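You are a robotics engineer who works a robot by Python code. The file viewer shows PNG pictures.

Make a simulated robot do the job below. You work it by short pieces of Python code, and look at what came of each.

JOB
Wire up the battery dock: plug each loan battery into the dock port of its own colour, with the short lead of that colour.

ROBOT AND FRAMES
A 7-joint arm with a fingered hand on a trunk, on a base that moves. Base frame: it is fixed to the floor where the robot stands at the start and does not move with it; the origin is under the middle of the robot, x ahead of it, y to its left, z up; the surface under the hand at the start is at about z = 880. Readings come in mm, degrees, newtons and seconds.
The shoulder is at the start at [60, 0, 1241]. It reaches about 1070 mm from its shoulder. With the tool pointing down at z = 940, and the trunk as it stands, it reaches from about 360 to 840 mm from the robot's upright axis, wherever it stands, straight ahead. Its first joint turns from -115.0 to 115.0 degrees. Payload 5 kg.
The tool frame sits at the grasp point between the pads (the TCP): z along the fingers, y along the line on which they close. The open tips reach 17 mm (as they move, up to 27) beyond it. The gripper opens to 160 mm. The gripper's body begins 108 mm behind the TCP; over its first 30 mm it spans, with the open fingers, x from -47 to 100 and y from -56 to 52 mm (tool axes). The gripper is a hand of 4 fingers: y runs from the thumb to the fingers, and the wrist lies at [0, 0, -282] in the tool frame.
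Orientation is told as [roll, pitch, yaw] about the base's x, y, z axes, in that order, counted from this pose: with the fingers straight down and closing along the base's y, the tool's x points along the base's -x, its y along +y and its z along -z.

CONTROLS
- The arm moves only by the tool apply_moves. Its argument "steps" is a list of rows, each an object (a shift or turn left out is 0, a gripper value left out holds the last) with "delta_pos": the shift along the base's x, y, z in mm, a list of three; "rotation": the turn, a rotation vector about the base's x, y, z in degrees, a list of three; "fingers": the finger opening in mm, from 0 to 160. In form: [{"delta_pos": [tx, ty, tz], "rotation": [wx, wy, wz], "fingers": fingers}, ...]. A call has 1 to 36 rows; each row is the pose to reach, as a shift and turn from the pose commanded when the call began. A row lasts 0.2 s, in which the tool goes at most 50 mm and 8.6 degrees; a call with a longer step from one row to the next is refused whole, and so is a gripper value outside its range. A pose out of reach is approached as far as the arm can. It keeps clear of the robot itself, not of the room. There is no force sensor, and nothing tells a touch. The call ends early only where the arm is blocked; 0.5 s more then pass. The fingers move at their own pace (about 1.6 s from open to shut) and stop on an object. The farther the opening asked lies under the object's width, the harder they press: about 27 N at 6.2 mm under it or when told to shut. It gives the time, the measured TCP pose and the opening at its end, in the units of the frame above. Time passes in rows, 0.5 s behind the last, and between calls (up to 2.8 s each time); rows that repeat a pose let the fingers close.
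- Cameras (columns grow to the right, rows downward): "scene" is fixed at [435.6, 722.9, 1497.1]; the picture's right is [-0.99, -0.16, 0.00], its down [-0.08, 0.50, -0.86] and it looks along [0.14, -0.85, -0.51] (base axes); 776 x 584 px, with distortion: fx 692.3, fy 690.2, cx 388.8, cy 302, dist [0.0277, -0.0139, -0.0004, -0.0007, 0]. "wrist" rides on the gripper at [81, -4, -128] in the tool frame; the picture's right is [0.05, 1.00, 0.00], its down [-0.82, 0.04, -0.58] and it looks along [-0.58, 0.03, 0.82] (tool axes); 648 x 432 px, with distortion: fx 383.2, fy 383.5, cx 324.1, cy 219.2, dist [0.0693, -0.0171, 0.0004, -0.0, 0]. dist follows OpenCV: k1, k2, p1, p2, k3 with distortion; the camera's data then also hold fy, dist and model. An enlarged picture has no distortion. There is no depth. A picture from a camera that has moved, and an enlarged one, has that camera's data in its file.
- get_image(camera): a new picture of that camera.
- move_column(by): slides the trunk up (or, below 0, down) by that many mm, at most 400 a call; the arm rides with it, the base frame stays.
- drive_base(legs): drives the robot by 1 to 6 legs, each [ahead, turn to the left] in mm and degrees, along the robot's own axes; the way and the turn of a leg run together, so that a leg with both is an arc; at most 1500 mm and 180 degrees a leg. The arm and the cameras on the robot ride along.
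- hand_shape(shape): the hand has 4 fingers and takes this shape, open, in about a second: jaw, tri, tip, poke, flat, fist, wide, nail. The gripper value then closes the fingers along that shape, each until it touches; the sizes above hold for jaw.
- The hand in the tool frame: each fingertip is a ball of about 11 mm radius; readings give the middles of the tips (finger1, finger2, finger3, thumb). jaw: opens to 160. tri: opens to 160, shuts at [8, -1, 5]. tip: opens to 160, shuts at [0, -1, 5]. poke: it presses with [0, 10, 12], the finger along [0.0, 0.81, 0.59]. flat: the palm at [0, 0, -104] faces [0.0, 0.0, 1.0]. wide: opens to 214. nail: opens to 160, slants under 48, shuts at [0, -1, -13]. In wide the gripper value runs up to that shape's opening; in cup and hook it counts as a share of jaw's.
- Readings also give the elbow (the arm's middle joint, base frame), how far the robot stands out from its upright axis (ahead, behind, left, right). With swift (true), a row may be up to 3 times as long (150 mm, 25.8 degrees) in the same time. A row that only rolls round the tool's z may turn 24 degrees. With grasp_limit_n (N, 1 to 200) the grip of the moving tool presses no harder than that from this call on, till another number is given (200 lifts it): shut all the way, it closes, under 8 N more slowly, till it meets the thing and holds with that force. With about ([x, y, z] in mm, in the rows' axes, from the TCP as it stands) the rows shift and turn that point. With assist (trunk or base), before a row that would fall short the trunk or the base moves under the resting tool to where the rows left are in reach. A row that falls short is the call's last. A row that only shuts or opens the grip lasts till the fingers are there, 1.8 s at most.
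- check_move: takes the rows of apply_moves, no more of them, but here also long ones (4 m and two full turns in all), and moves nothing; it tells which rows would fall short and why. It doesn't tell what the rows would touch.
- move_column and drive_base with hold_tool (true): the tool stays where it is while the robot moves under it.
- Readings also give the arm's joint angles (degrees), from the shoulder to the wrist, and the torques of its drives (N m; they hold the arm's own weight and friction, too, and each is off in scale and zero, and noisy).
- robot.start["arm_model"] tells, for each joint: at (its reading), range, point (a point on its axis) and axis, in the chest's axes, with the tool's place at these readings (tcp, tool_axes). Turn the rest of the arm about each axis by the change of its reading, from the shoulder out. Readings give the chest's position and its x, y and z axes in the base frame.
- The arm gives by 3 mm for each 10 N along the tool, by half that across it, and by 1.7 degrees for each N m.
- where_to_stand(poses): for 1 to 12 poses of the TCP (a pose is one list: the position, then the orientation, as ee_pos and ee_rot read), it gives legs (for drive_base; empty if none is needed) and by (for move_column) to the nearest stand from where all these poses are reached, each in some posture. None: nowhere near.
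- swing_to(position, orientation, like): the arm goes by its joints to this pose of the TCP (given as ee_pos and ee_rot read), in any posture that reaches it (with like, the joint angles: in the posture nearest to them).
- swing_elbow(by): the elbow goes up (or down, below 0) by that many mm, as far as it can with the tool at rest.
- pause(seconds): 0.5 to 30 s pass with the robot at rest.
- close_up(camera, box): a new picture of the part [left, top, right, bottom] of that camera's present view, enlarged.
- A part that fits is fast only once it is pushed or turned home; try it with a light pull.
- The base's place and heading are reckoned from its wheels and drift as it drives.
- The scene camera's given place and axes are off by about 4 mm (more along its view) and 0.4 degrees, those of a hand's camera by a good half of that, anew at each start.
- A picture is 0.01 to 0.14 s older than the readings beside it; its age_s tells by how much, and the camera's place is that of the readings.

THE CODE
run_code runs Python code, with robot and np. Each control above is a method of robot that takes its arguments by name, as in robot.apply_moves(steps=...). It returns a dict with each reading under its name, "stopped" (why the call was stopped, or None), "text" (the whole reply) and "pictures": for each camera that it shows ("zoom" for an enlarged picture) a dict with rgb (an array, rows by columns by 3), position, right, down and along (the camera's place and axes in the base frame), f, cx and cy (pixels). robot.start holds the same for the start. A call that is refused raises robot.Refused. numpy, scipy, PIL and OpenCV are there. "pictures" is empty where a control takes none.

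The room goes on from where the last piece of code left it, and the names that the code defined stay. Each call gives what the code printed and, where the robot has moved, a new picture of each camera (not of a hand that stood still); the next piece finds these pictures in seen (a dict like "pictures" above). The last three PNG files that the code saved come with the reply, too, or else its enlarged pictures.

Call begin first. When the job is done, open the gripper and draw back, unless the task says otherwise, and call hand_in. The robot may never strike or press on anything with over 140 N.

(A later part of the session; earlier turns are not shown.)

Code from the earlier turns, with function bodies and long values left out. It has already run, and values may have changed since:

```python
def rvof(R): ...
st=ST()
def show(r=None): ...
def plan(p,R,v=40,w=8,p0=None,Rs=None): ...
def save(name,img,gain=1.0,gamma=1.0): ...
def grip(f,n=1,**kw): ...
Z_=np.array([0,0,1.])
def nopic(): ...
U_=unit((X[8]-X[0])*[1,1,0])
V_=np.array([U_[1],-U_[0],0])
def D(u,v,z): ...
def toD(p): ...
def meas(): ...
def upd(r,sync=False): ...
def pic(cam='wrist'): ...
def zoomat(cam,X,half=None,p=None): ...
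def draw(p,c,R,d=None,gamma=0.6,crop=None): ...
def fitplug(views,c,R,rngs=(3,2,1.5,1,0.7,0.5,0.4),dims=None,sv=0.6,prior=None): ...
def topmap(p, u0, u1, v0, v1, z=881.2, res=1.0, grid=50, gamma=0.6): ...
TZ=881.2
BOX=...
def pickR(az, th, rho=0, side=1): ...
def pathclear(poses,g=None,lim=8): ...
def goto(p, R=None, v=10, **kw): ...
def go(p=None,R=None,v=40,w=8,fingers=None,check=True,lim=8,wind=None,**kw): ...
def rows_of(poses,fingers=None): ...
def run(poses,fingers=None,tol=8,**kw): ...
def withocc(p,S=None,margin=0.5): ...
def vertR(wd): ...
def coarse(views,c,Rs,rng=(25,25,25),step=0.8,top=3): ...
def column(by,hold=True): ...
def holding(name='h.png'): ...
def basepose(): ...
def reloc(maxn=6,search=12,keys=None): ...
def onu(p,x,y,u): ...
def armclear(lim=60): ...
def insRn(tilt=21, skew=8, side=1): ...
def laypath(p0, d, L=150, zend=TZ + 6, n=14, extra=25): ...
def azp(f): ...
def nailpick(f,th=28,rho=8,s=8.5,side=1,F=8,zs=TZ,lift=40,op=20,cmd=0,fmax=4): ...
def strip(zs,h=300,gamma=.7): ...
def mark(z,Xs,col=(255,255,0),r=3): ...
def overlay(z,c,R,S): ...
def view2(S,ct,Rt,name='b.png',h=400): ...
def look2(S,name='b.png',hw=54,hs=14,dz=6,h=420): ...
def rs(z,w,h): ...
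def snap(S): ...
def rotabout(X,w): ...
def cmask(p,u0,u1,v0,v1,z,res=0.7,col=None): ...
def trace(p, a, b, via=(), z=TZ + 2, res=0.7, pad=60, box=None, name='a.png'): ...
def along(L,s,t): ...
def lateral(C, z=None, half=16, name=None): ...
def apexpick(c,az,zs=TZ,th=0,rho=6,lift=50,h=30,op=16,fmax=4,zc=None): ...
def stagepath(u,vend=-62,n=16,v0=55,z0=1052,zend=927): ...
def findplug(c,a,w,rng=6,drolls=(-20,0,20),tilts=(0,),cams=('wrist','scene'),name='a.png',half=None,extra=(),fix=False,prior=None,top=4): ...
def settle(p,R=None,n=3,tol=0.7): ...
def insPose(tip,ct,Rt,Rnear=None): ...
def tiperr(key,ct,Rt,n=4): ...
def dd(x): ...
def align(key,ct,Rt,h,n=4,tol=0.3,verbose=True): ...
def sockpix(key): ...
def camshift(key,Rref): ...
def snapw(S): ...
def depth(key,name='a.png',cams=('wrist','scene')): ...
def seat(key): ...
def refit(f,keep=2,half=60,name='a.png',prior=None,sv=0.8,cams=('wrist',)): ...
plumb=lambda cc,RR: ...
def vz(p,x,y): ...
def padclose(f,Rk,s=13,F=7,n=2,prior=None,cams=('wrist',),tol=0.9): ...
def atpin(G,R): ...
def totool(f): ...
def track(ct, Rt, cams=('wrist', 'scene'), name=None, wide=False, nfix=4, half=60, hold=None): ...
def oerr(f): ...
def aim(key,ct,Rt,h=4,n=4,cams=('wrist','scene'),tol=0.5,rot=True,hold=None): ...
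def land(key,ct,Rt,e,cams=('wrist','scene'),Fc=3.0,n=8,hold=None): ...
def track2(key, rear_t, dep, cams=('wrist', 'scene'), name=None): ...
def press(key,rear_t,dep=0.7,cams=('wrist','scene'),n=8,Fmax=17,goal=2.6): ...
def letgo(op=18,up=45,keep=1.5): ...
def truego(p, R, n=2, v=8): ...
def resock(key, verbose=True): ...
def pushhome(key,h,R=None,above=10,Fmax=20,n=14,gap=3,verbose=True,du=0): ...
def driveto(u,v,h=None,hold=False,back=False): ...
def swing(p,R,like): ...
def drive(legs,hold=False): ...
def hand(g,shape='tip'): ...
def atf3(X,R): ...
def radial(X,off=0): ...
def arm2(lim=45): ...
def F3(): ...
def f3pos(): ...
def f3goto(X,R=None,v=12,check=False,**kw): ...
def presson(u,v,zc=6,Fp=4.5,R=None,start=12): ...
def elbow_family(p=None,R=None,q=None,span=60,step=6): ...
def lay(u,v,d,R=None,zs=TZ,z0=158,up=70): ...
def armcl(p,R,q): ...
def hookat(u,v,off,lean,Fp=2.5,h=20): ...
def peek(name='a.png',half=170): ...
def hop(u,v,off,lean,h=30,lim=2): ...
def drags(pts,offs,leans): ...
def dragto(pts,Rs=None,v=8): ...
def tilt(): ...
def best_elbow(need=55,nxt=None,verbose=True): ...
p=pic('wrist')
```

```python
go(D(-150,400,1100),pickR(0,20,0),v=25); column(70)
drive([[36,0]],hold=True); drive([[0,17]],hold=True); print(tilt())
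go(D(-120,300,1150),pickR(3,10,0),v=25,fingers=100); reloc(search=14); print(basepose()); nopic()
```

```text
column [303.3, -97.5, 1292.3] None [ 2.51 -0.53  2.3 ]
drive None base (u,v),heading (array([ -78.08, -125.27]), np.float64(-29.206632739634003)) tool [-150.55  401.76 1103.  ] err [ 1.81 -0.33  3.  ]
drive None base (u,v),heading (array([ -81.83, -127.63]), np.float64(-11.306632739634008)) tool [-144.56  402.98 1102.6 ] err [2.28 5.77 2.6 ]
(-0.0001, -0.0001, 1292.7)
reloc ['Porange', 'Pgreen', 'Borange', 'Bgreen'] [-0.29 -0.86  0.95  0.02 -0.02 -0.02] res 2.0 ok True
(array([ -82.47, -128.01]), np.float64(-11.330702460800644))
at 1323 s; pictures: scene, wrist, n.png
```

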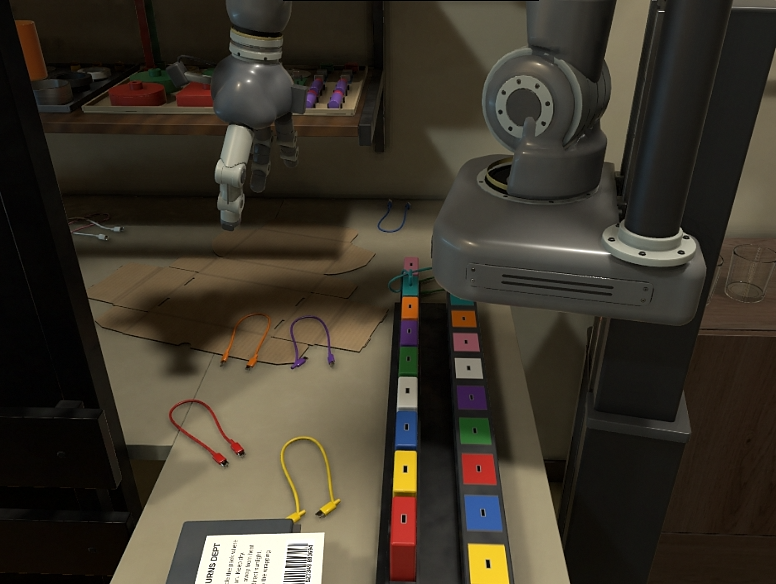

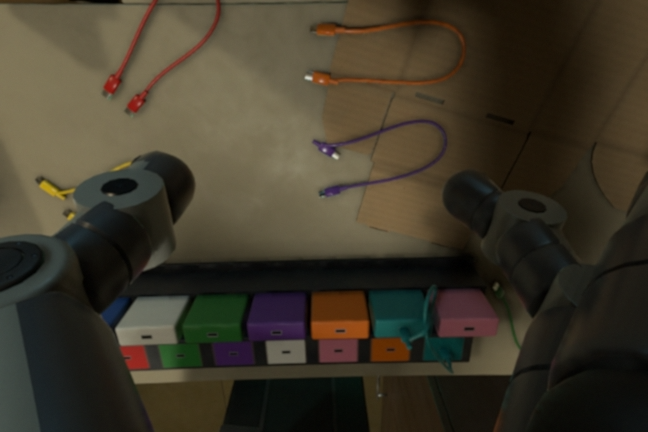

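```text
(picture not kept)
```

```python
go(D(-180,480,1010),pickR(-5,40,0),v=30); column(-77); print(tilt())
upd(robot.hand_shape(shape='jaw')); grip(56,2); st.rho=4; st.col='pink'
hop(-300,600,-10,60,60); hop(-420,650,-14,70,40); hop(-520,690,-12,73,30); hop(-590,705,-8,74,28); print(tilt(),st.last['joint angles'])
grip(120,2)
save('a.png',topmap(pic('wrist'),-740,-500,660,900,z=TZ+3,res=0.45,grid=20,gamma=.35)); grip(56,2)
```

```text
column [337.0, -110.2, 1216.8] None [2.08 7.34 3.  ]
(-0.0001, -0.0002, 1216.8)
hop (-300, 600) []
  elbow 32 -> 62 dz 33 [  21.  235. 1428.]
hop (-420, 650) []
hop (-520, 690) []
  elbow 13 -> 48 dz -109 [  -7.  303. 1157.]
hop (-590, 705) []
(0.0, -0.0003, 1222.1) [-17.5, 93.7, -65.6, 66.4, 18.9, -21.7, 154.7]
at 1345 s; pictures: scene, wrist, a.png
```

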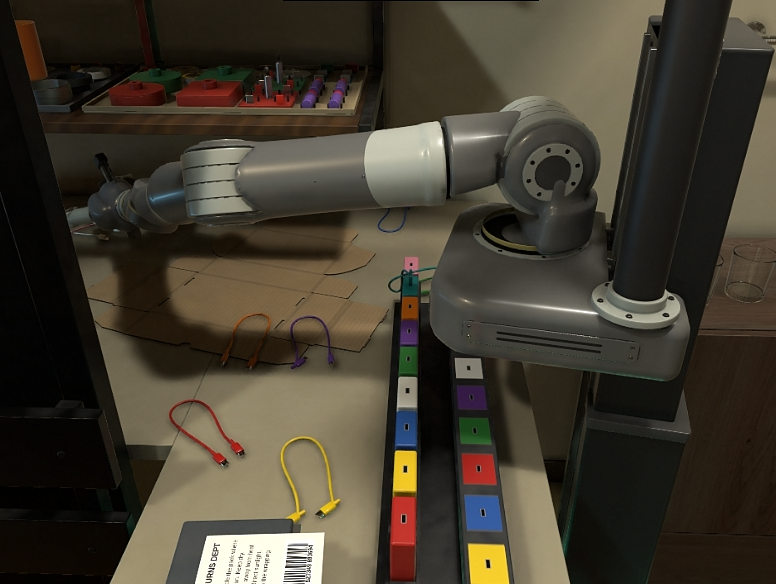

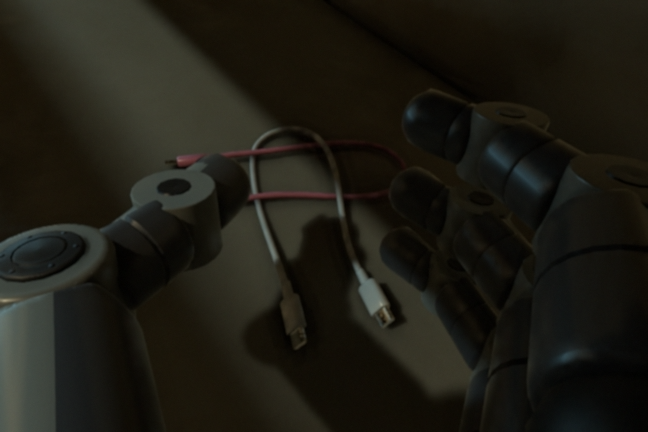

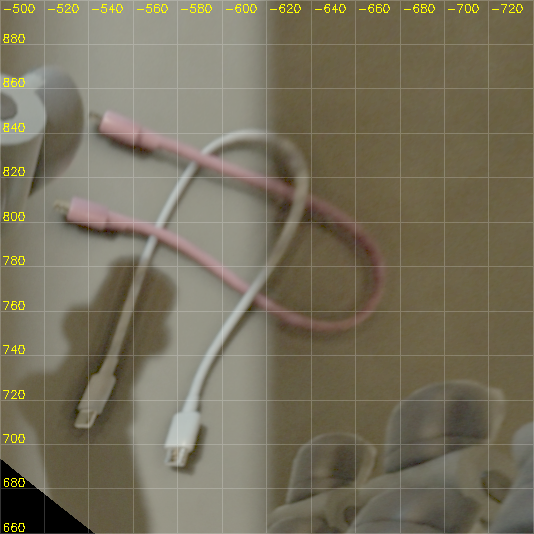

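```python
st.rho=6
hop(-625,745,-6,74,24); hookat(-648,772,-5,74,h=18); print(tilt())
drags([(-685,745),(-715,695),(-715,645)],[-5,-7,-9],[74,74,74]); print(tilt())
save('a.png',topmap(pic('wrist'),-760,-500,620,880,z=TZ+3,res=0.5,grid=20,gamma=.35))
```

```text
elbow 31 -> 40 dz -30 [ -76.  315. 1153.]
hop (-625, 745) []
!! stopped None err 10.062278026974546 0.4893242885902568
clock: 1347.5
ee_pos: [1322.6, -531.0, 936.4]
ee_rot: [21.3, 72.5, 169.0]
finger_gap: 55.8
shape: jaw
fingertips: [[29.3, 39.0, 6.4], [-0.2, 37.9, 6.2], [-30.2, 39.0, 6.3], [0.2, -40.9, 3.9]]
joint angles: [2.3, 102.8, -78.0, 27.1, 18.2, -1.8, 151.0]
joint torques: [0.56, -35.17, -7.57, -0.85, 0.2, -0.59, 0.0]
elbow: [764.2, -200.9, 1126.8]
joints allow a turn about the tool's z of: [180.0, -230.0]
trunk travel left (down, up): [-830.0, 160.0]
robot x, y, heading: [337.6, -113.2, -4.5]
stands out: [1060.0, 302.0, 345.0, 397.0]
chest position: [338.2, -111.6, 1220.2]
chest axes: [[0.9966, -0.0824, -0.0002], [0.0824, 0.9966, -0.0002], [0.0002, 0.0002, 1.0]]
Traceback (most recent call last):
  File "code198", line 2, in hookat
    hop(u,v,off,lean,h); R=st.R
    ~~~^^^^^^^^^^^^^^^^
  File "code199", line 3, in hop
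    X=D(u,v,ZF+h); R=pickR(radial(X,off),lean,st.rho); p=atf3(X,R)+(st.p-meas()[0]); best_elbow(40,(p,R)); go(p,R,v=20,w=5,lim=lim); print('hop',(u,v),arm2(30))
                                                                                                           ~~^^^^^^^^^^^^^^^^^^^^^^
  File "code47", line 29, in go
    return run(P,fingers,**kw)
  File "code49", line 27, in run
    upd(r,True); raise RuntimeError('move fell short')
                 ^^^^^^^^^^^^^^^^^^^^^^^^^^^^^^^^^^^^^
RuntimeError: move fell short
at 1347 s; pictures: scene, wrist
```

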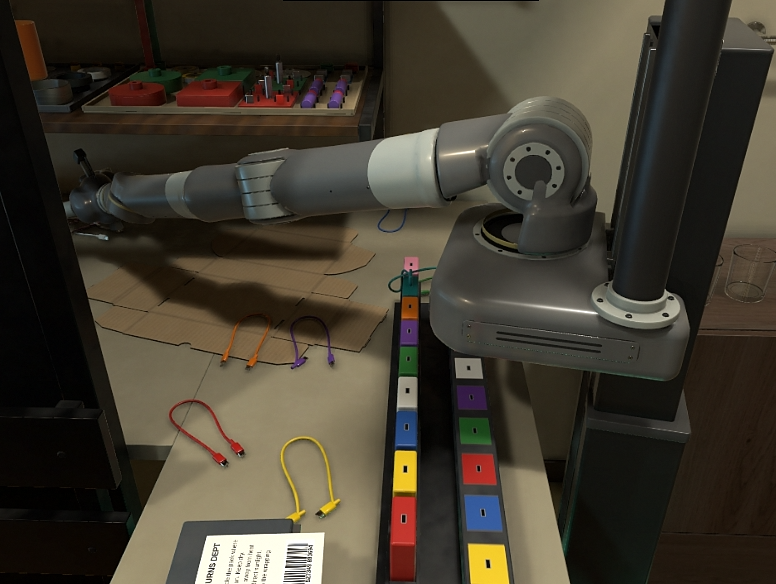

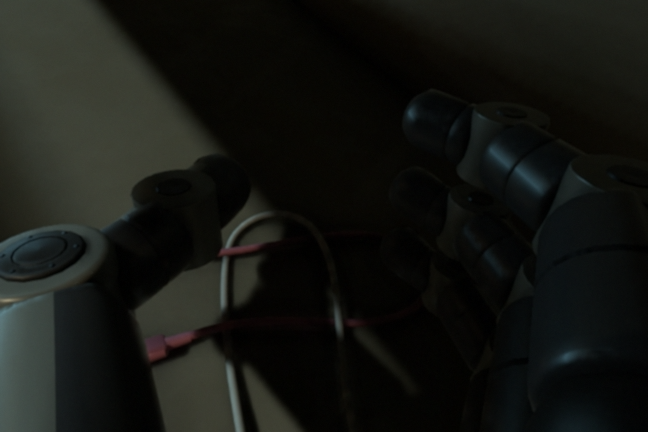

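```python
def run(poses,fingers=None,tol=8,**kw):
    i=0
    while i<len(poses):
        ch=[]
        for ps in poses[i:i+36]:
            if ch and np.linalg.norm(rvof(ps[1]@st.R.T))>160: break
            ch.append(ps)
        i+=len(ch); e0=meas()[0]-st.p
        r=robot.apply_moves(steps=rows_of(ch,fingers),**kw); upd(r)
        st.p,st.R=np.array(ch[-1][0],float),ch[-1][1]
        pm,Rm=meas(); e=min(np.linalg.norm(pm-st.p),np.linalg.norm(pm-st.p-e0)); ea=np.linalg.norm(rvof(Rm@st.R.T))
        if r['stopped'] or e>tol or ea>5 or 'out of reach' in r['text']:
            print('!! stopped',r['stopped'],'err',e,ea); print(r['text'])
            upd(r,True); raise RuntimeError('move fell short')
    return r
hookat(-648,772,-5,74,h=14); print(tilt())
drags([(-685,745),(-715,695),(-715,645)],[-5,-7,-9],[74,74,74]); print(tilt())
save('a.png',topmap(pic('wrist'),-760,-500,620,880,z=TZ+3,res=0.5,grid=20,gamma=.35))
```

```text
hop (-648, 772) []
down at [-648.92  772.    889.81] [ 64.5 -25.7 -11. ] [(17.3, 'body', 'table2')]
(0.001, -0.0006, 1220.5)
dragged to [-682.8  746.8  889.6] [(17.0, 'body', 'table2')]
  elbow 32 -> 48 dz -14 [-252.  260. 1092.]
Traceback (most recent call last):
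  File "code214", line 17, in <module>
    drags([(-685,745),(-715,695),(-715,645)],[-5,-7,-9],[74,74,74]); print(tilt())
    ~~~~~^^^^^^^^^^^^^^^^^^^^^^^^^^^^^^^^^^^^^^^^^^^^^^^^^^^^^^^^^^
  File "code199", line 6, in drags
    X=D(q[0],q[1],ZF); R=pickR(radial(X,o),l,st.rho); best_elbow(40,(atf3(X,R),R)); dragto([q],[R])
                                                                                    ~~~~~~^^^^^^^^^
  File "code199", line 14, in dragto
    if wc: raise RuntimeError(f'drag not clear {wc}')
           ^^^^^^^^^^^^^^^^^^^^^^^^^^^^^^^^^^^^^^^^^^
RuntimeError: drag not clear {('fore', 'shelf'): 18.4}
at 1360 s; pictures: scene, wrist
```

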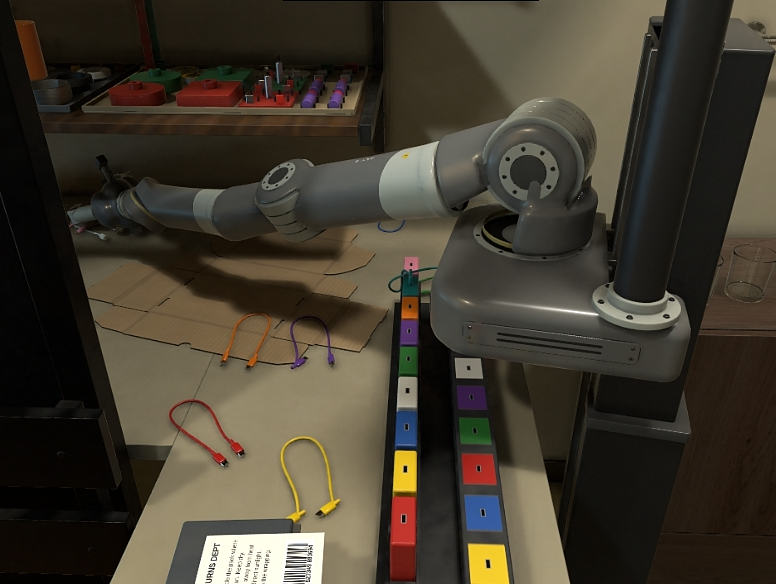

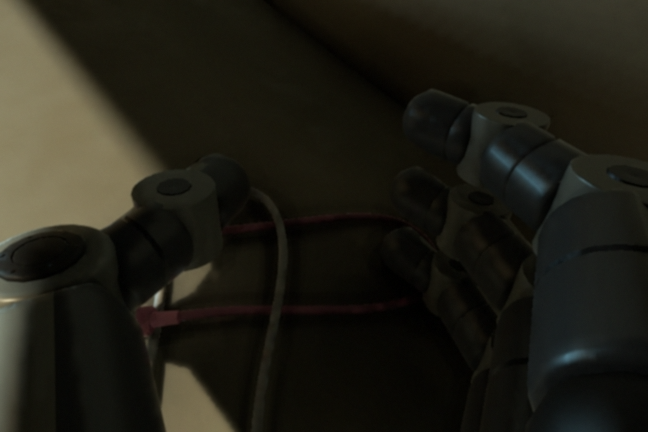

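```python
BOX['bracket']=[(-790,-350),(138,178),(1105,1800)]
print(f3pos()-(st.p+st.R@F3())); run([(st.p+4*Z_,st.R)],tol=12); print(tilt(),toD(f3pos()))
print([(t[0],round(t[1]),toD(t[2]).round().tolist()) for t in elbow_family()[::2]])
drags([(-693,715),(-700,685),(-700,650),(-685,615)],[-7,-9,-11,-13],[74,74,74,74]); print(tilt())
save('a.png',topmap(pic('wrist'),-760,-500,620,880,z=TZ+3,res=0.5,grid=20,gamma=.35))
```

```text
[-1.85 -0.41  4.32]
(0.0004, -0.0003, 1218.5) [-684.67  744.72  889.01]
[(-10, 56, [-259.0, 251.0, 1075.0]), (-8, 56, [-259.0, 251.0, 1075.0]), (-6, 56, [-258.0, 252.0, 1076.0]), (-4, 55, [-252.0, 257.0, 1081.0]), (-2, 53, [-248.0, 262.0, 1088.0]), (0, 45, [-248.0, 265.0, 1095.0]), (2, 43, [-247.0, 266.0, 1098.0]), (4, 42, [-247.0, 266.0, 1099.0]), (6, 40, [-247.0, 267.0, 1100.0]), (8, 40, [-247.0, 267.0, 1101.0]), (10, 39, [-248.0, 267.0, 1102.0])]
  elbow 14 -> 55 dz -14 [-249.  262. 1086.]
dragged to [-691.7  717.2  890.2] [(18.2, 'body', 'table2'), (21.9, 'fore', 'shelf')]
  elbow 18 -> 46 dz -29 [-210.  284. 1110.]
dragged to [-701.   684.9  890.2] [(18.6, 'body', 'table2')]
dragged to [-700.4  648.3  888.9] [(17.4, 'body', 'table2')]
dragged to [-683.8  614.2  889.8] [(17.3, 'body', 'table2')]
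(0.0002, -0.0003, 1221.3)
at 1371 s; pictures: scene, wrist, a.png
```

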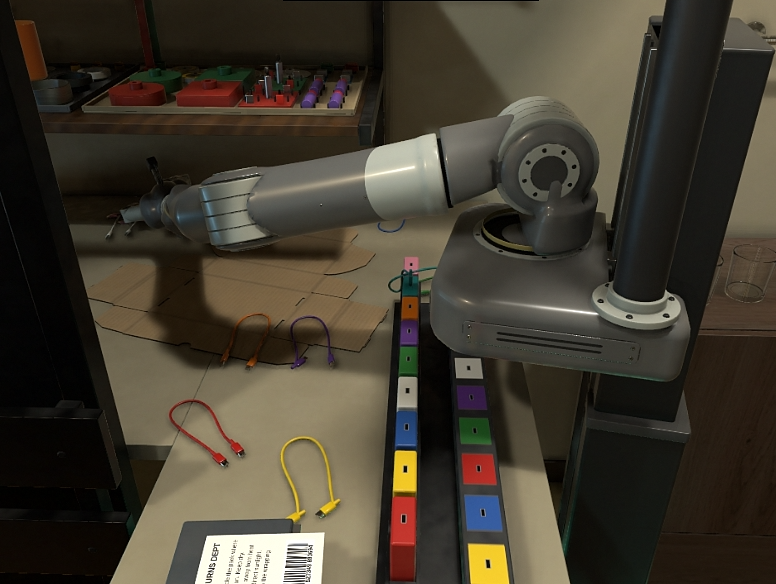

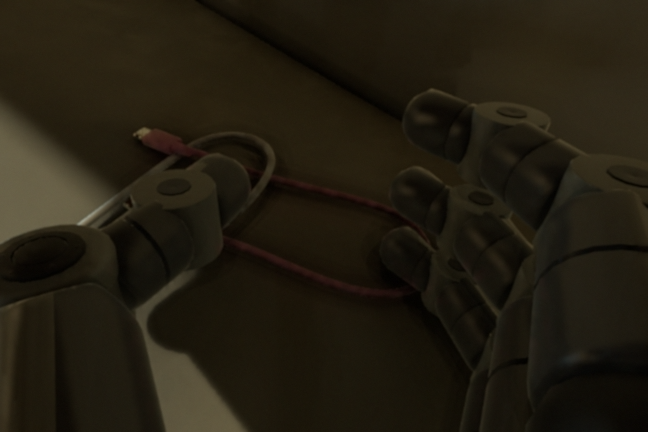

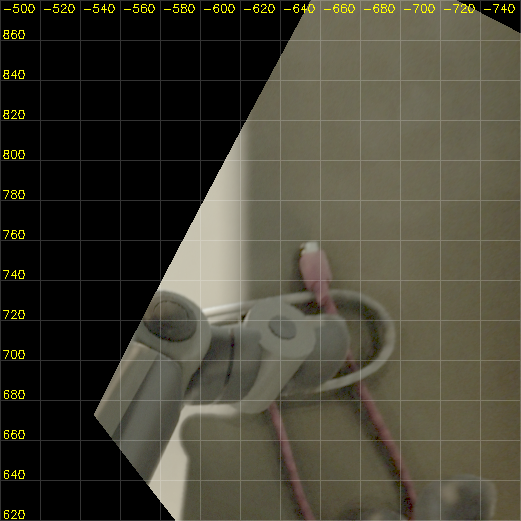

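```python
drags([(-645,580),(-595,562),(-545,570),(-508,610)],[-16,-19,-20,-18],[74,73,72,71]); print(tilt())
save('a.png',topmap(pic('wrist'),-720,-440,520,800,z=TZ+3,res=0.6,grid=20,gamma=.35))
drags([(-482,665),(-435,718),(-370,742)],[-15,-12,-8],[69,66,63]); print(tilt())
```

```text
dragged to [-645.1  579.1  890.2] [(17.4, 'body', 'table2')]
dragged to [-597.5  562.2  889.9] [(18.9, 'body', 'table2')]
dragged to [-544.3  568.6  890.8] [(22.7, 'body', 'table2')]
dragged to [-506.3  609.7  889.7] [(23.7, 'body', 'table2')]
(0.0007, -0.0001, 1221.2)
  elbow 39 -> 70 dz 90 [ -27.  311. 1264.]
dragged to [-481.2  665.7  890.2] []
dragged to [-437.4  716.5  890.1] []
dragged to [-367.4  742.4  891.6] []
(0.0008, -0.0001, 1215.8)
at 1386 s; pictures: scene, wrist, a.png
```

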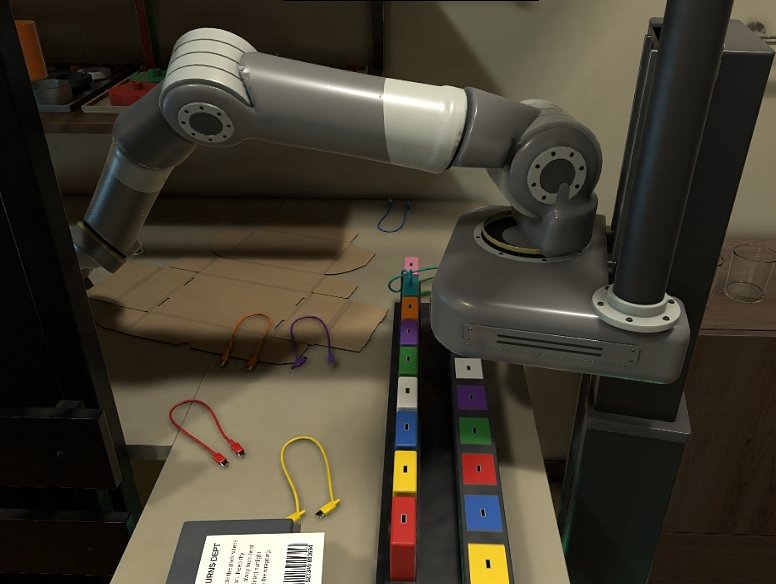

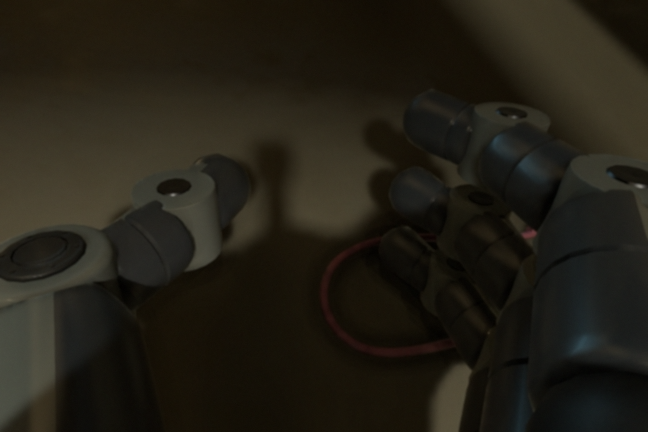

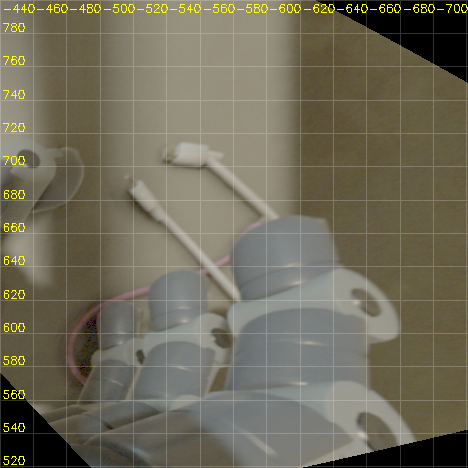

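```python
run([(st.p+2.5*Z_,st.R)],tol=12); st.rho=3
drags([(-300,745),(-230,735),(-160,715)],[-3,0,0],[60,57,55])
run(plan(st.p+Z_*50,st.R,v=10),tol=12)
go(D(-235,660,TZ+140),pickR(0,40,3),v=20,fingers=150,lim=10); best_elbow(60)
p=pic('wrist'); save('a.png',topmap(p,-520,-100,560,860,z=TZ+2,res=0.7,grid=50,gamma=.4))
```

```text
dragged to [-299.7  744.2  891.9] []
dragged to [-232.2  736.1  891.1] []
dragged to [-157.2  714.8  891.3] []
at 1399 s; pictures: scene, wrist, a.png
```

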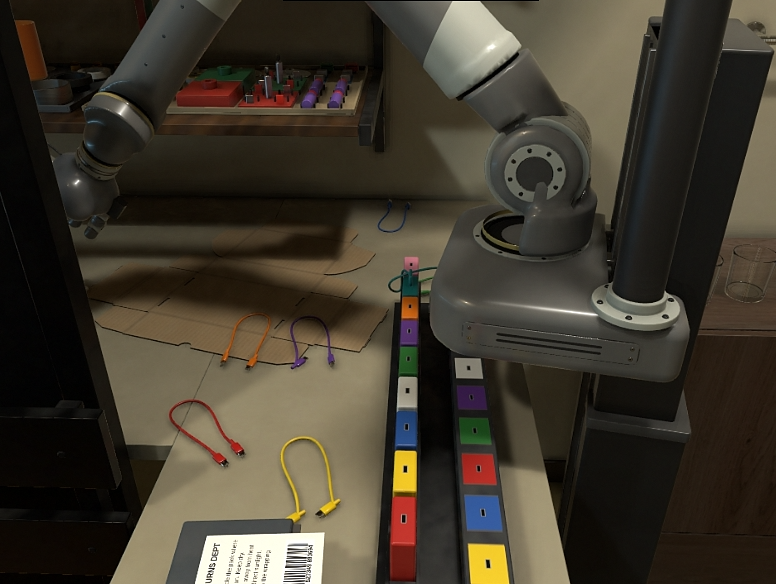

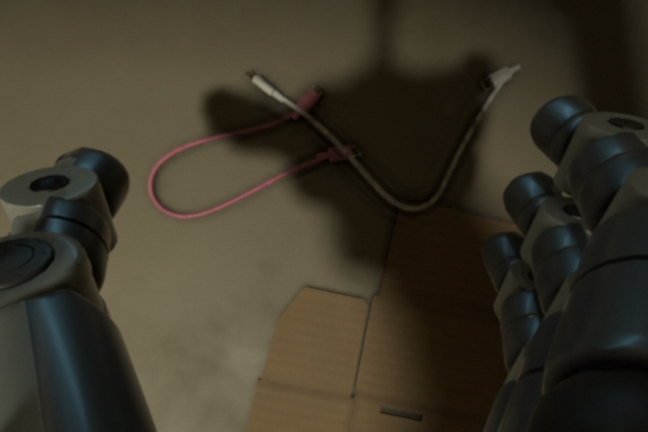

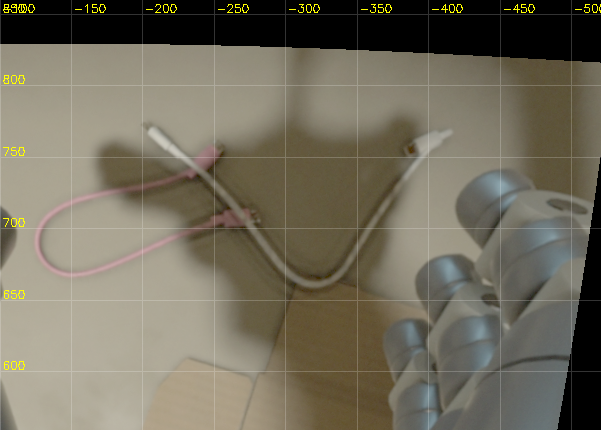

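```python
go(D(-130,650,TZ+100),pickR(10,22,6),v=25,lim=10); best_elbow(70)
apexpick((-127.5,688),10,th=18,rho=7,lift=10)
go(D(-85,620,TZ+25),v=10,check=False); best_elbow(70)
go(D(-85,560,1000),pickR(8,12,3),v=12); best_elbow(70); go(D(-110,540,1090),v=12)
save('a.png',topmap(pic('wrist'),-450,50,450,850,z=TZ+2,res=0.8,grid=50,gamma=.4))
```

```text
lateral [[1.4, 0.6], [-0.4, 0.8], [0.6, 0.7]]
touch True [ 1.1  -0.16  2.26]
0.0 [[29.5, 124.5, -13.6], [0.0, 6.4, -11.9], [-29.4, 121.1, -12.0], [-0.2, -11.8, -14.0]]
cord above tips 1.0
at 1420 s; pictures: scene, wrist, l.png, h.png, a.png
```

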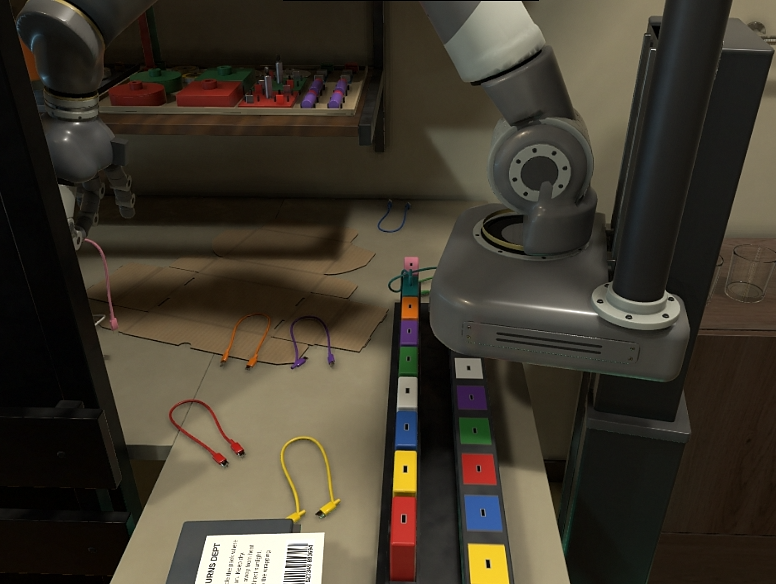

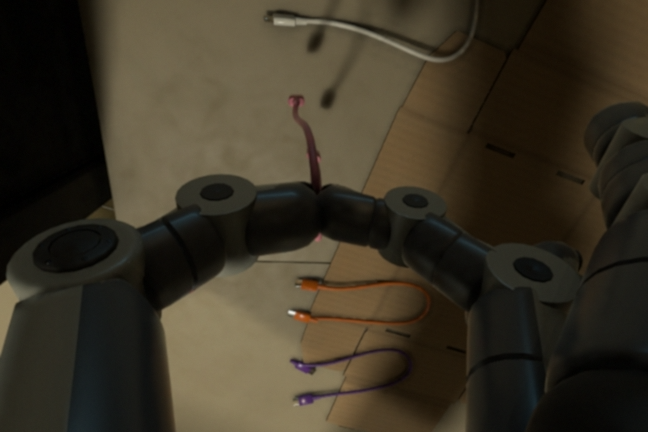

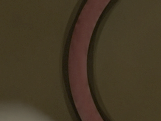

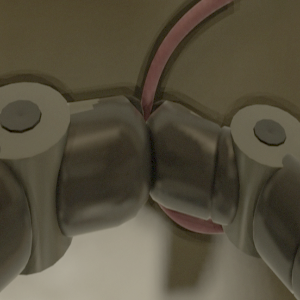

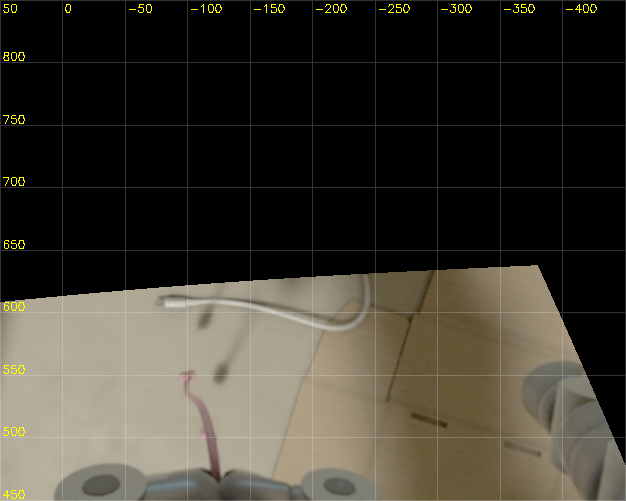

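```python
go(D(-60,330,1100),pickR(7,0,0),v=25); go(D(30,280,1100),v=25); column(120,hold=False); print(arm2(80))
drive([[0,-11]]); print(arm2(80)); drive([[-440,0]]); drive([[0,17]]); print(arm2(80))
go(D(60,0,1200),pickR(7,0,0),v=25); reloc(search=20); reloc(); print(basepose()); show(); nopic()
```

```text
column [336.3, -111.6, 1340.1] None [-1.83 -1.1  -1.4 ]
[(29.9, 'cam', 'panel'), (72.7, 'body', 'panel'), (75.9, 'fore', 'panel')]
drive None base (u,v),heading (array([ -80.28, -130.27]), np.float64(-22.730702460800643)) tool [ -51.19  291.08 1217.5 ] err [-1.83 -1.1  -1.4 ]
[]
drive None base (u,v),heading (array([  91.58, -541.75]), np.float64(-22.430702460800646)) tool [ 117.85 -119.53 1218.7 ] err [-1.83 -1.1  -1.4 ]
drive None base (u,v),heading (array([  87.65, -540.91]), np.float64(-5.3307024608006435)) tool [ 242.41 -147.91 1218.6 ] err [-1.83 -1.1  -1.4 ]
[]
reloc ['Porange', 'Ppink', 'Ppurple', 'Pgreen', 'Pblue', 'Pyellow'] [ 2.94 -3.47 -0.16  0.03  0.   -0.42] res 0.5 ok True
reloc ['Porange', 'Ppink', 'Ppurple', 'Pgreen', 'Pblue', 'Pyellow'] [ 0.02 -0.04 -0.18  0.04  0.   -0.  ] res 0.4 ok True
(array([  87.81, -538.28]), np.float64(-5.856195995755915))
t 1439.9 pos [443.9, 43.4, 1195.1] rot [-0.3, 0.3, -173.2] gap 0.0 stop None
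  q [1.5, 16.8, 4.4, 113.0, -17.0, 58.3, 72.6] elbow [114.1, 11.4, 1696.7] base [-92.7, 6.6, 1.4] chest [-94.0, 9.5, 1339.2] out [644.0, 302.0, 345.0, 345.0]
at 1441 s; pictures: scene, wrist, n.png
```

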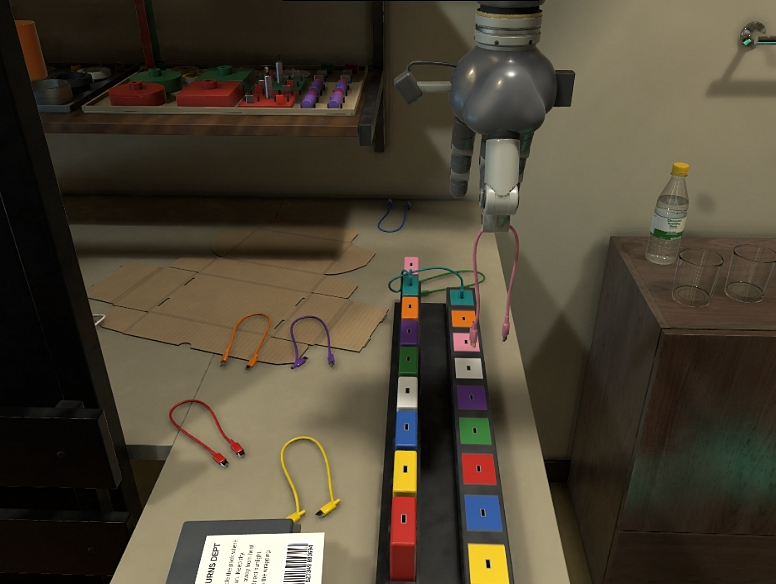

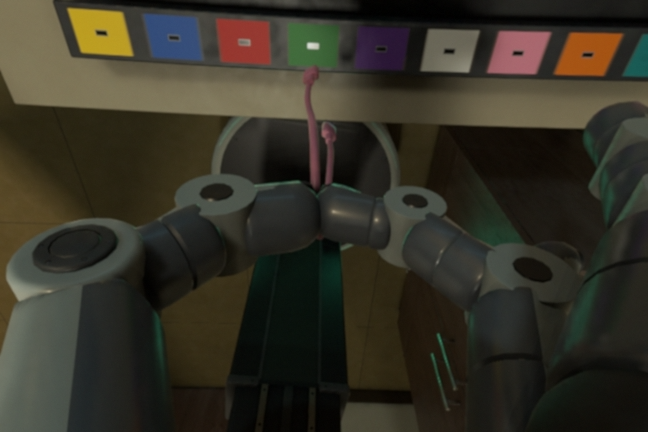

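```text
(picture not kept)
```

```python
go(D(200,30,1170),pickR(97,0,20),v=25); go(D(212,52,1170),v=15); go(D(212,52,1100),v=15)
def hangers(rng=(14,12,16),du=(40,-35),drop=140,name='a.png'):
    pm,Rm=meas(); out=[]; ims=[]
    for d in du:
        c=pm+d*U_-Z_*drop-V_*4
        V=[withocc(zoomat('wrist',c+Z_*8,80)),withocc(zoomat('scene',c+Z_*8,50))]
        cs=coarse(V,c,[vertR(a) for a in range(0,180,30)],rng,step=1.0,top=2)
        f=max([fitplug(V,cc,R,rngs=(1.5,1,.7,.5),prior=plumb) for s,cc,R in cs],key=lambda f:f['score']); out.append(f)
        print('hanger rel',toD(f['c'])-toD(pm),'w',dd(f['R'][:,0]),'score %.2f'%f['score']); ims+=[draw(p,f['c']+o,f['R'],crop=30) for p,o in zip(V,f['offs'])]
    if name: save(name,np.hstack(ims))
    return out
H_=hangers()
```

```text
hanger rel [  27.8    -7.06 -124.72] w [ 0.96 -0.28 -0.02] score 0.58
hanger rel [ -24.23    1.94 -138.08] w [0.84 0.55 0.01] score 0.71
at 1449 s; pictures: scene, wrist, a.png
```

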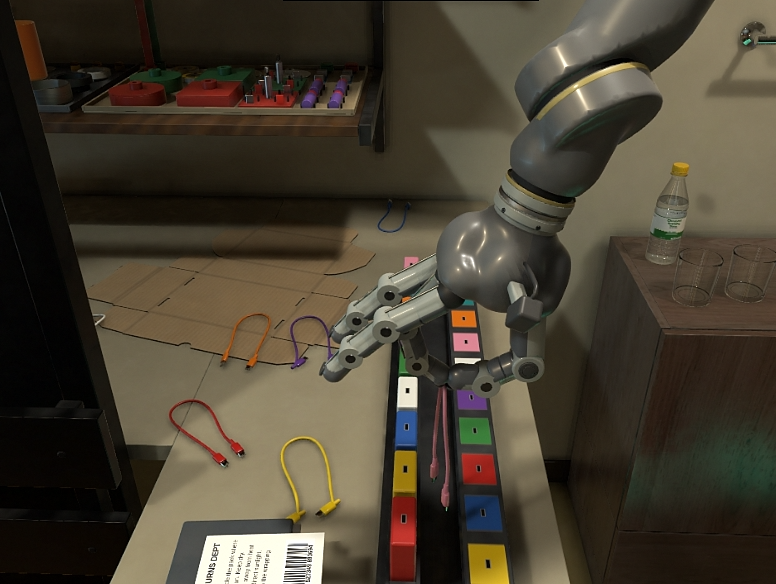

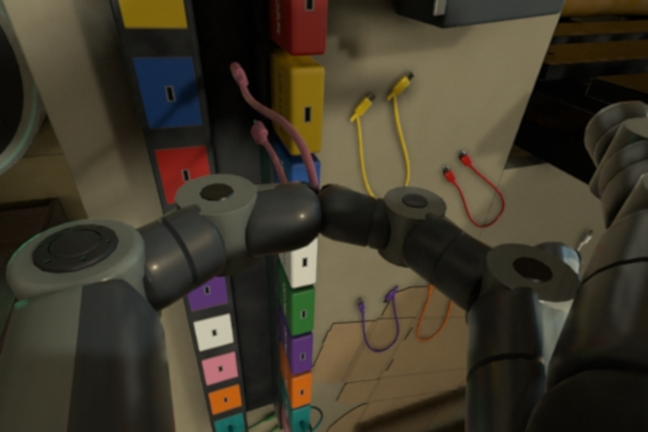

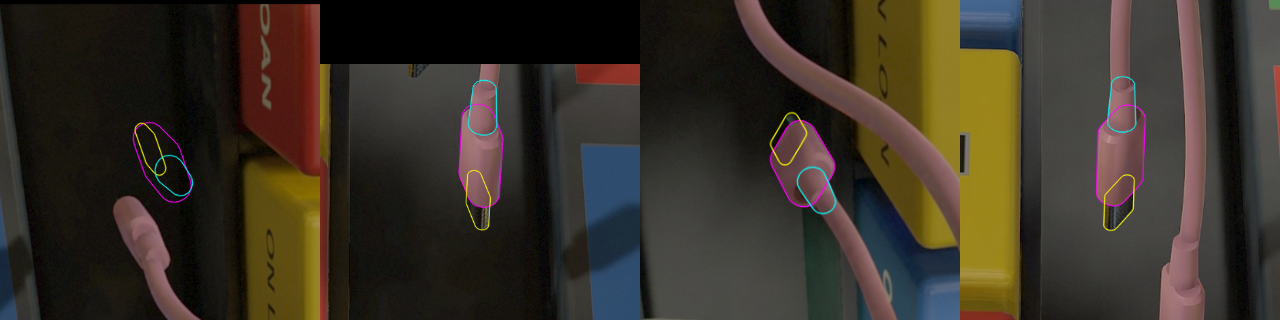

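```python
H_=hangers(du=(10,),drop=136,rng=(9,10,9),name=None); rel=toD(H_[0]['c'])-toD(meas()[0])
def stage(rel,un=255,vn=48.5,rho0=20,name='a.png'):
    # rel: front centre of the wanted plug relative to the TCP while hanging (u,v,z)
    Ln=-rel[2]-16.5; u=un-rel[0]; zn=888+23.7
    goto(D(u,vn-rel[1],toD(meas()[0])[2]),v=10); goto(D(u,vn-rel[1],zn+Ln+8),v=10); settle(D(u,vn-rel[1],zn+Ln+0.5),n=2)
    off=st.p-meas()[0]; P=[]; a1=np.arccos(14/Ln)
    for t in np.linspace(0,1,19)[1:]:
        a=t*a1; P.append((D(u,vn-rel[1]*(1-t)-Ln*np.sin(a),zn+Ln*np.cos(a))+off,pickR(97,0,rho0+5*t)))
    wc=pathclear(P,2,3)
    if wc: raise RuntimeError(str(wc))
    run(P); z1=zoomat('scene',D(un-15,20,915),70)
    grip(24,2); run(plan(st.p+Z_*60-V_*15,st.R,v=15)); z2=zoomat('scene',D(un-15,20,915),70)
    if name: save(name,strip([z1,z2],380),gamma=.6)
stage(rel)
```

```text
hanger rel [  13.04   -8.27 -140.02] w [ 0.95 -0.3  -0.  ] score 0.68
at 1462 s; pictures: scene, wrist, a.png
```

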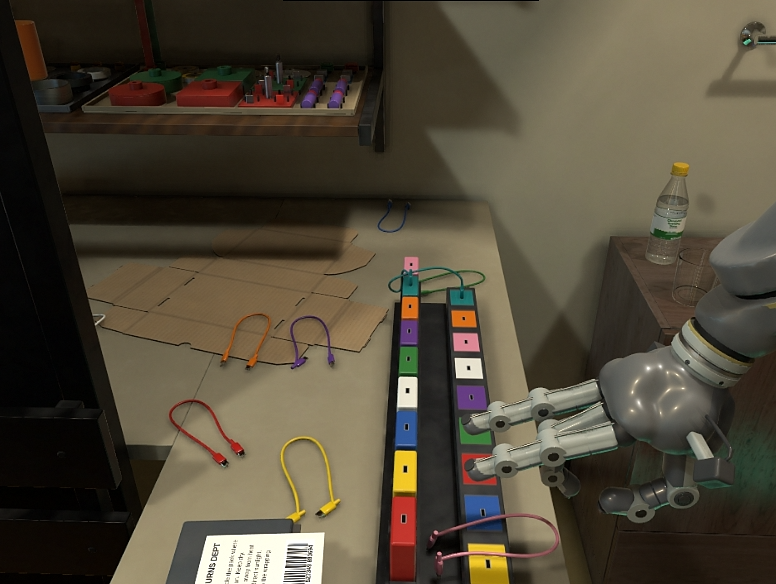

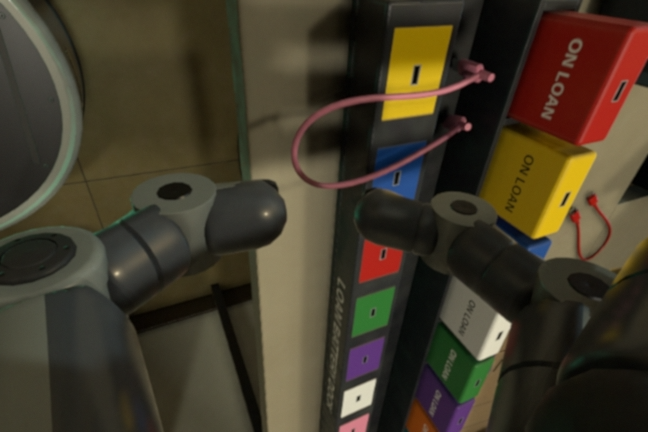

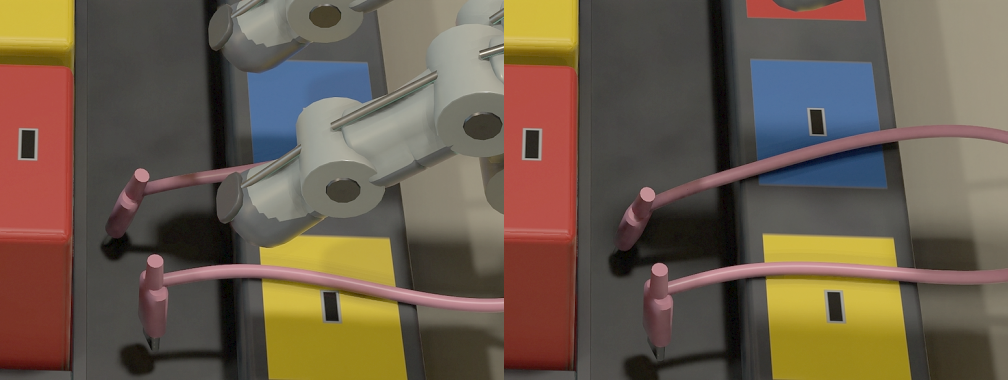

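```python
import inspect
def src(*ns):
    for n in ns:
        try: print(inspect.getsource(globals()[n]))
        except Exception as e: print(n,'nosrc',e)
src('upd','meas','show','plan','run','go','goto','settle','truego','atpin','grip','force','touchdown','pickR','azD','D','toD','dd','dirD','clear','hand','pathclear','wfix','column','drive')
```

```text
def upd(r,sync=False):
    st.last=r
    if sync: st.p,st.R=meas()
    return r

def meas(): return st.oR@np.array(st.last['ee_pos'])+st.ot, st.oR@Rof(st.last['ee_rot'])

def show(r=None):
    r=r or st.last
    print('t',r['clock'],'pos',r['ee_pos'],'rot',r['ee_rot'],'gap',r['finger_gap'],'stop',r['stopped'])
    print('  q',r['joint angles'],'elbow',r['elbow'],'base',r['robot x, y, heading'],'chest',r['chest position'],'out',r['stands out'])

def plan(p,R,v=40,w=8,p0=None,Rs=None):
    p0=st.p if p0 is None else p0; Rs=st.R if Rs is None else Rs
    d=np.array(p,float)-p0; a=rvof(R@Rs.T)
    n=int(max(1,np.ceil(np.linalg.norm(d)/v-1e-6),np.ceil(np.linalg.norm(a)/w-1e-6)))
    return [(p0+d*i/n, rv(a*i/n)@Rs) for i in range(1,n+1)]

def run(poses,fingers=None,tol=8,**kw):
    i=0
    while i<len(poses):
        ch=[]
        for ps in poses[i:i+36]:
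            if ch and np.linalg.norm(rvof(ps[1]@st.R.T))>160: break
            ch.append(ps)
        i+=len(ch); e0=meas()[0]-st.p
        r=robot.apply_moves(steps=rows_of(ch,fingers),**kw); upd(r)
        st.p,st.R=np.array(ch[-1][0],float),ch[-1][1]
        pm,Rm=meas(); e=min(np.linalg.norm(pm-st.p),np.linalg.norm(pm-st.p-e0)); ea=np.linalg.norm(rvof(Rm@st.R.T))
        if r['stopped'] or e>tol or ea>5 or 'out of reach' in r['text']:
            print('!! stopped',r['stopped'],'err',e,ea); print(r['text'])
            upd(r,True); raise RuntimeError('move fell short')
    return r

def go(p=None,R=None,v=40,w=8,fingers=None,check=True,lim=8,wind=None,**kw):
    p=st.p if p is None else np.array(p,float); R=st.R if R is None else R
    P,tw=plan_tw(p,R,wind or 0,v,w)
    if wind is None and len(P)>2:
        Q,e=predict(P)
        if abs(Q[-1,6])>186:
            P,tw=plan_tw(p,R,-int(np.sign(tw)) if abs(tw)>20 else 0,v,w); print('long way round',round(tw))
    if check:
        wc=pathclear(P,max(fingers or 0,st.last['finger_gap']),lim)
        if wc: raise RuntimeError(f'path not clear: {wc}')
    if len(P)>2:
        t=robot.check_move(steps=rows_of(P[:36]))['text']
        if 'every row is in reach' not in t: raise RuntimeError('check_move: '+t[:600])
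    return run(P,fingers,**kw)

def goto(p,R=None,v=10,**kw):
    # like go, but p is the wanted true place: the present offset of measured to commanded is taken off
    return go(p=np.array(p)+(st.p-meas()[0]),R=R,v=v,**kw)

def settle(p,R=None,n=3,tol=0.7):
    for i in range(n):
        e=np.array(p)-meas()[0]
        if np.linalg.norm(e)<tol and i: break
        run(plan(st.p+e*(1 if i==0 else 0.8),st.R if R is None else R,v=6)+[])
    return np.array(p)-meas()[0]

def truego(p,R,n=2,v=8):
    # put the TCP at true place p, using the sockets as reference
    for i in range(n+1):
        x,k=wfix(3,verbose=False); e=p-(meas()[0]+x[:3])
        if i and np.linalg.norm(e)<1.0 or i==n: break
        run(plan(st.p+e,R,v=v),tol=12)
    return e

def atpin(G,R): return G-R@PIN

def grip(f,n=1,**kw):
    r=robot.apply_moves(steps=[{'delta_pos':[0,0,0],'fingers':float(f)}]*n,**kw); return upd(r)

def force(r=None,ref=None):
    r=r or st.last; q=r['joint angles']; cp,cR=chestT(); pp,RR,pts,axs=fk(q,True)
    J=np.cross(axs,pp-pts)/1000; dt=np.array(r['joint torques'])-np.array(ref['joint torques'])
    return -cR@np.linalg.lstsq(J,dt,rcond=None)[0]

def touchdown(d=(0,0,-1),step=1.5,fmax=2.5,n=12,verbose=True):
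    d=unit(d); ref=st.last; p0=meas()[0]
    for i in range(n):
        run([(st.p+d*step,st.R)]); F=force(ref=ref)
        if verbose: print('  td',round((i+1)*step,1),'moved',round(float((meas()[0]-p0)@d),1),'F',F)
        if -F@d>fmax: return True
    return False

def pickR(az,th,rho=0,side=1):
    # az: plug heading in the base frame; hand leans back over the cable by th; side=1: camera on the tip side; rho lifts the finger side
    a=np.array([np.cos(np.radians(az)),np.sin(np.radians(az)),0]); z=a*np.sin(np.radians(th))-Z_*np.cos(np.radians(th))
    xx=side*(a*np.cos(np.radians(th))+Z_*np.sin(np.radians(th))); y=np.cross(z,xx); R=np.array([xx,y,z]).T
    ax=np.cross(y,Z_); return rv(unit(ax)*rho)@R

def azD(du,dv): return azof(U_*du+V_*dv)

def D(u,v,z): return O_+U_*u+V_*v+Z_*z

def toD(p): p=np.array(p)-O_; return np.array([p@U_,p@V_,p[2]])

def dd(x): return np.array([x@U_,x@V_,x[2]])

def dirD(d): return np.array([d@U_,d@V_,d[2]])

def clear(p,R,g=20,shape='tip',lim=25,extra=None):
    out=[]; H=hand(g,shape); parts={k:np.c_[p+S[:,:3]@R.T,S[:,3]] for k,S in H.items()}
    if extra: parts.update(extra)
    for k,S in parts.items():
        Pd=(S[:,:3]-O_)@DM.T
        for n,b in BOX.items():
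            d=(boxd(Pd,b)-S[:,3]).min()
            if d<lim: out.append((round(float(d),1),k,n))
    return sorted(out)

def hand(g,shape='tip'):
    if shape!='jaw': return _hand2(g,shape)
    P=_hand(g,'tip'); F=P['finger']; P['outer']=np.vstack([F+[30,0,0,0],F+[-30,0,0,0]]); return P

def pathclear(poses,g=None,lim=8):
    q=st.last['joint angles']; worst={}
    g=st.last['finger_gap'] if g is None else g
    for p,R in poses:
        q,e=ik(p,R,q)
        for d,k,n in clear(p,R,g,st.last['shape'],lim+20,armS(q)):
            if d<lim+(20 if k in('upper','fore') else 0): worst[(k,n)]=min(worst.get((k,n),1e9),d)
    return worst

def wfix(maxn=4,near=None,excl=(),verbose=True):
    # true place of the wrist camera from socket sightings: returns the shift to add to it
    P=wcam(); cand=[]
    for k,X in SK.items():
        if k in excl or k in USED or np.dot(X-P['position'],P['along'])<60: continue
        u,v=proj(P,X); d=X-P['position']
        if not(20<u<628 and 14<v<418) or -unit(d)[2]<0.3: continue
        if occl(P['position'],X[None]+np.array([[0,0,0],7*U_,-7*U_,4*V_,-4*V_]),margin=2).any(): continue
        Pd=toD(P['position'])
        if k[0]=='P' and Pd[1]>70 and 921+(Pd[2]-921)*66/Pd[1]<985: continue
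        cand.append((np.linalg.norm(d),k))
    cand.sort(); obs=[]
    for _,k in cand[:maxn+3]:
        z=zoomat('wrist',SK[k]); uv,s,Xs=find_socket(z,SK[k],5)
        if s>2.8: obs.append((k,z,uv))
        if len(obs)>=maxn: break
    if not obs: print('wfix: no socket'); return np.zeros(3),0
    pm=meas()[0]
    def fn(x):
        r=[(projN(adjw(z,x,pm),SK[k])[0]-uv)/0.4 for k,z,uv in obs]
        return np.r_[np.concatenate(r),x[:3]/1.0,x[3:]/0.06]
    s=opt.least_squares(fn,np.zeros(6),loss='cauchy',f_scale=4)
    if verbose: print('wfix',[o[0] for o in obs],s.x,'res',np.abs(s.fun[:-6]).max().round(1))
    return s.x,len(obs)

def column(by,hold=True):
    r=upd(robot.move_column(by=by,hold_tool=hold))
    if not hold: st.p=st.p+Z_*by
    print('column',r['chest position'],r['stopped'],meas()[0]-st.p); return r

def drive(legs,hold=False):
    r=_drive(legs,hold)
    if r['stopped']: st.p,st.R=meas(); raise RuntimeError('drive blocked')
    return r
at 1462 s; pictures: none, as the robot has not moved
```

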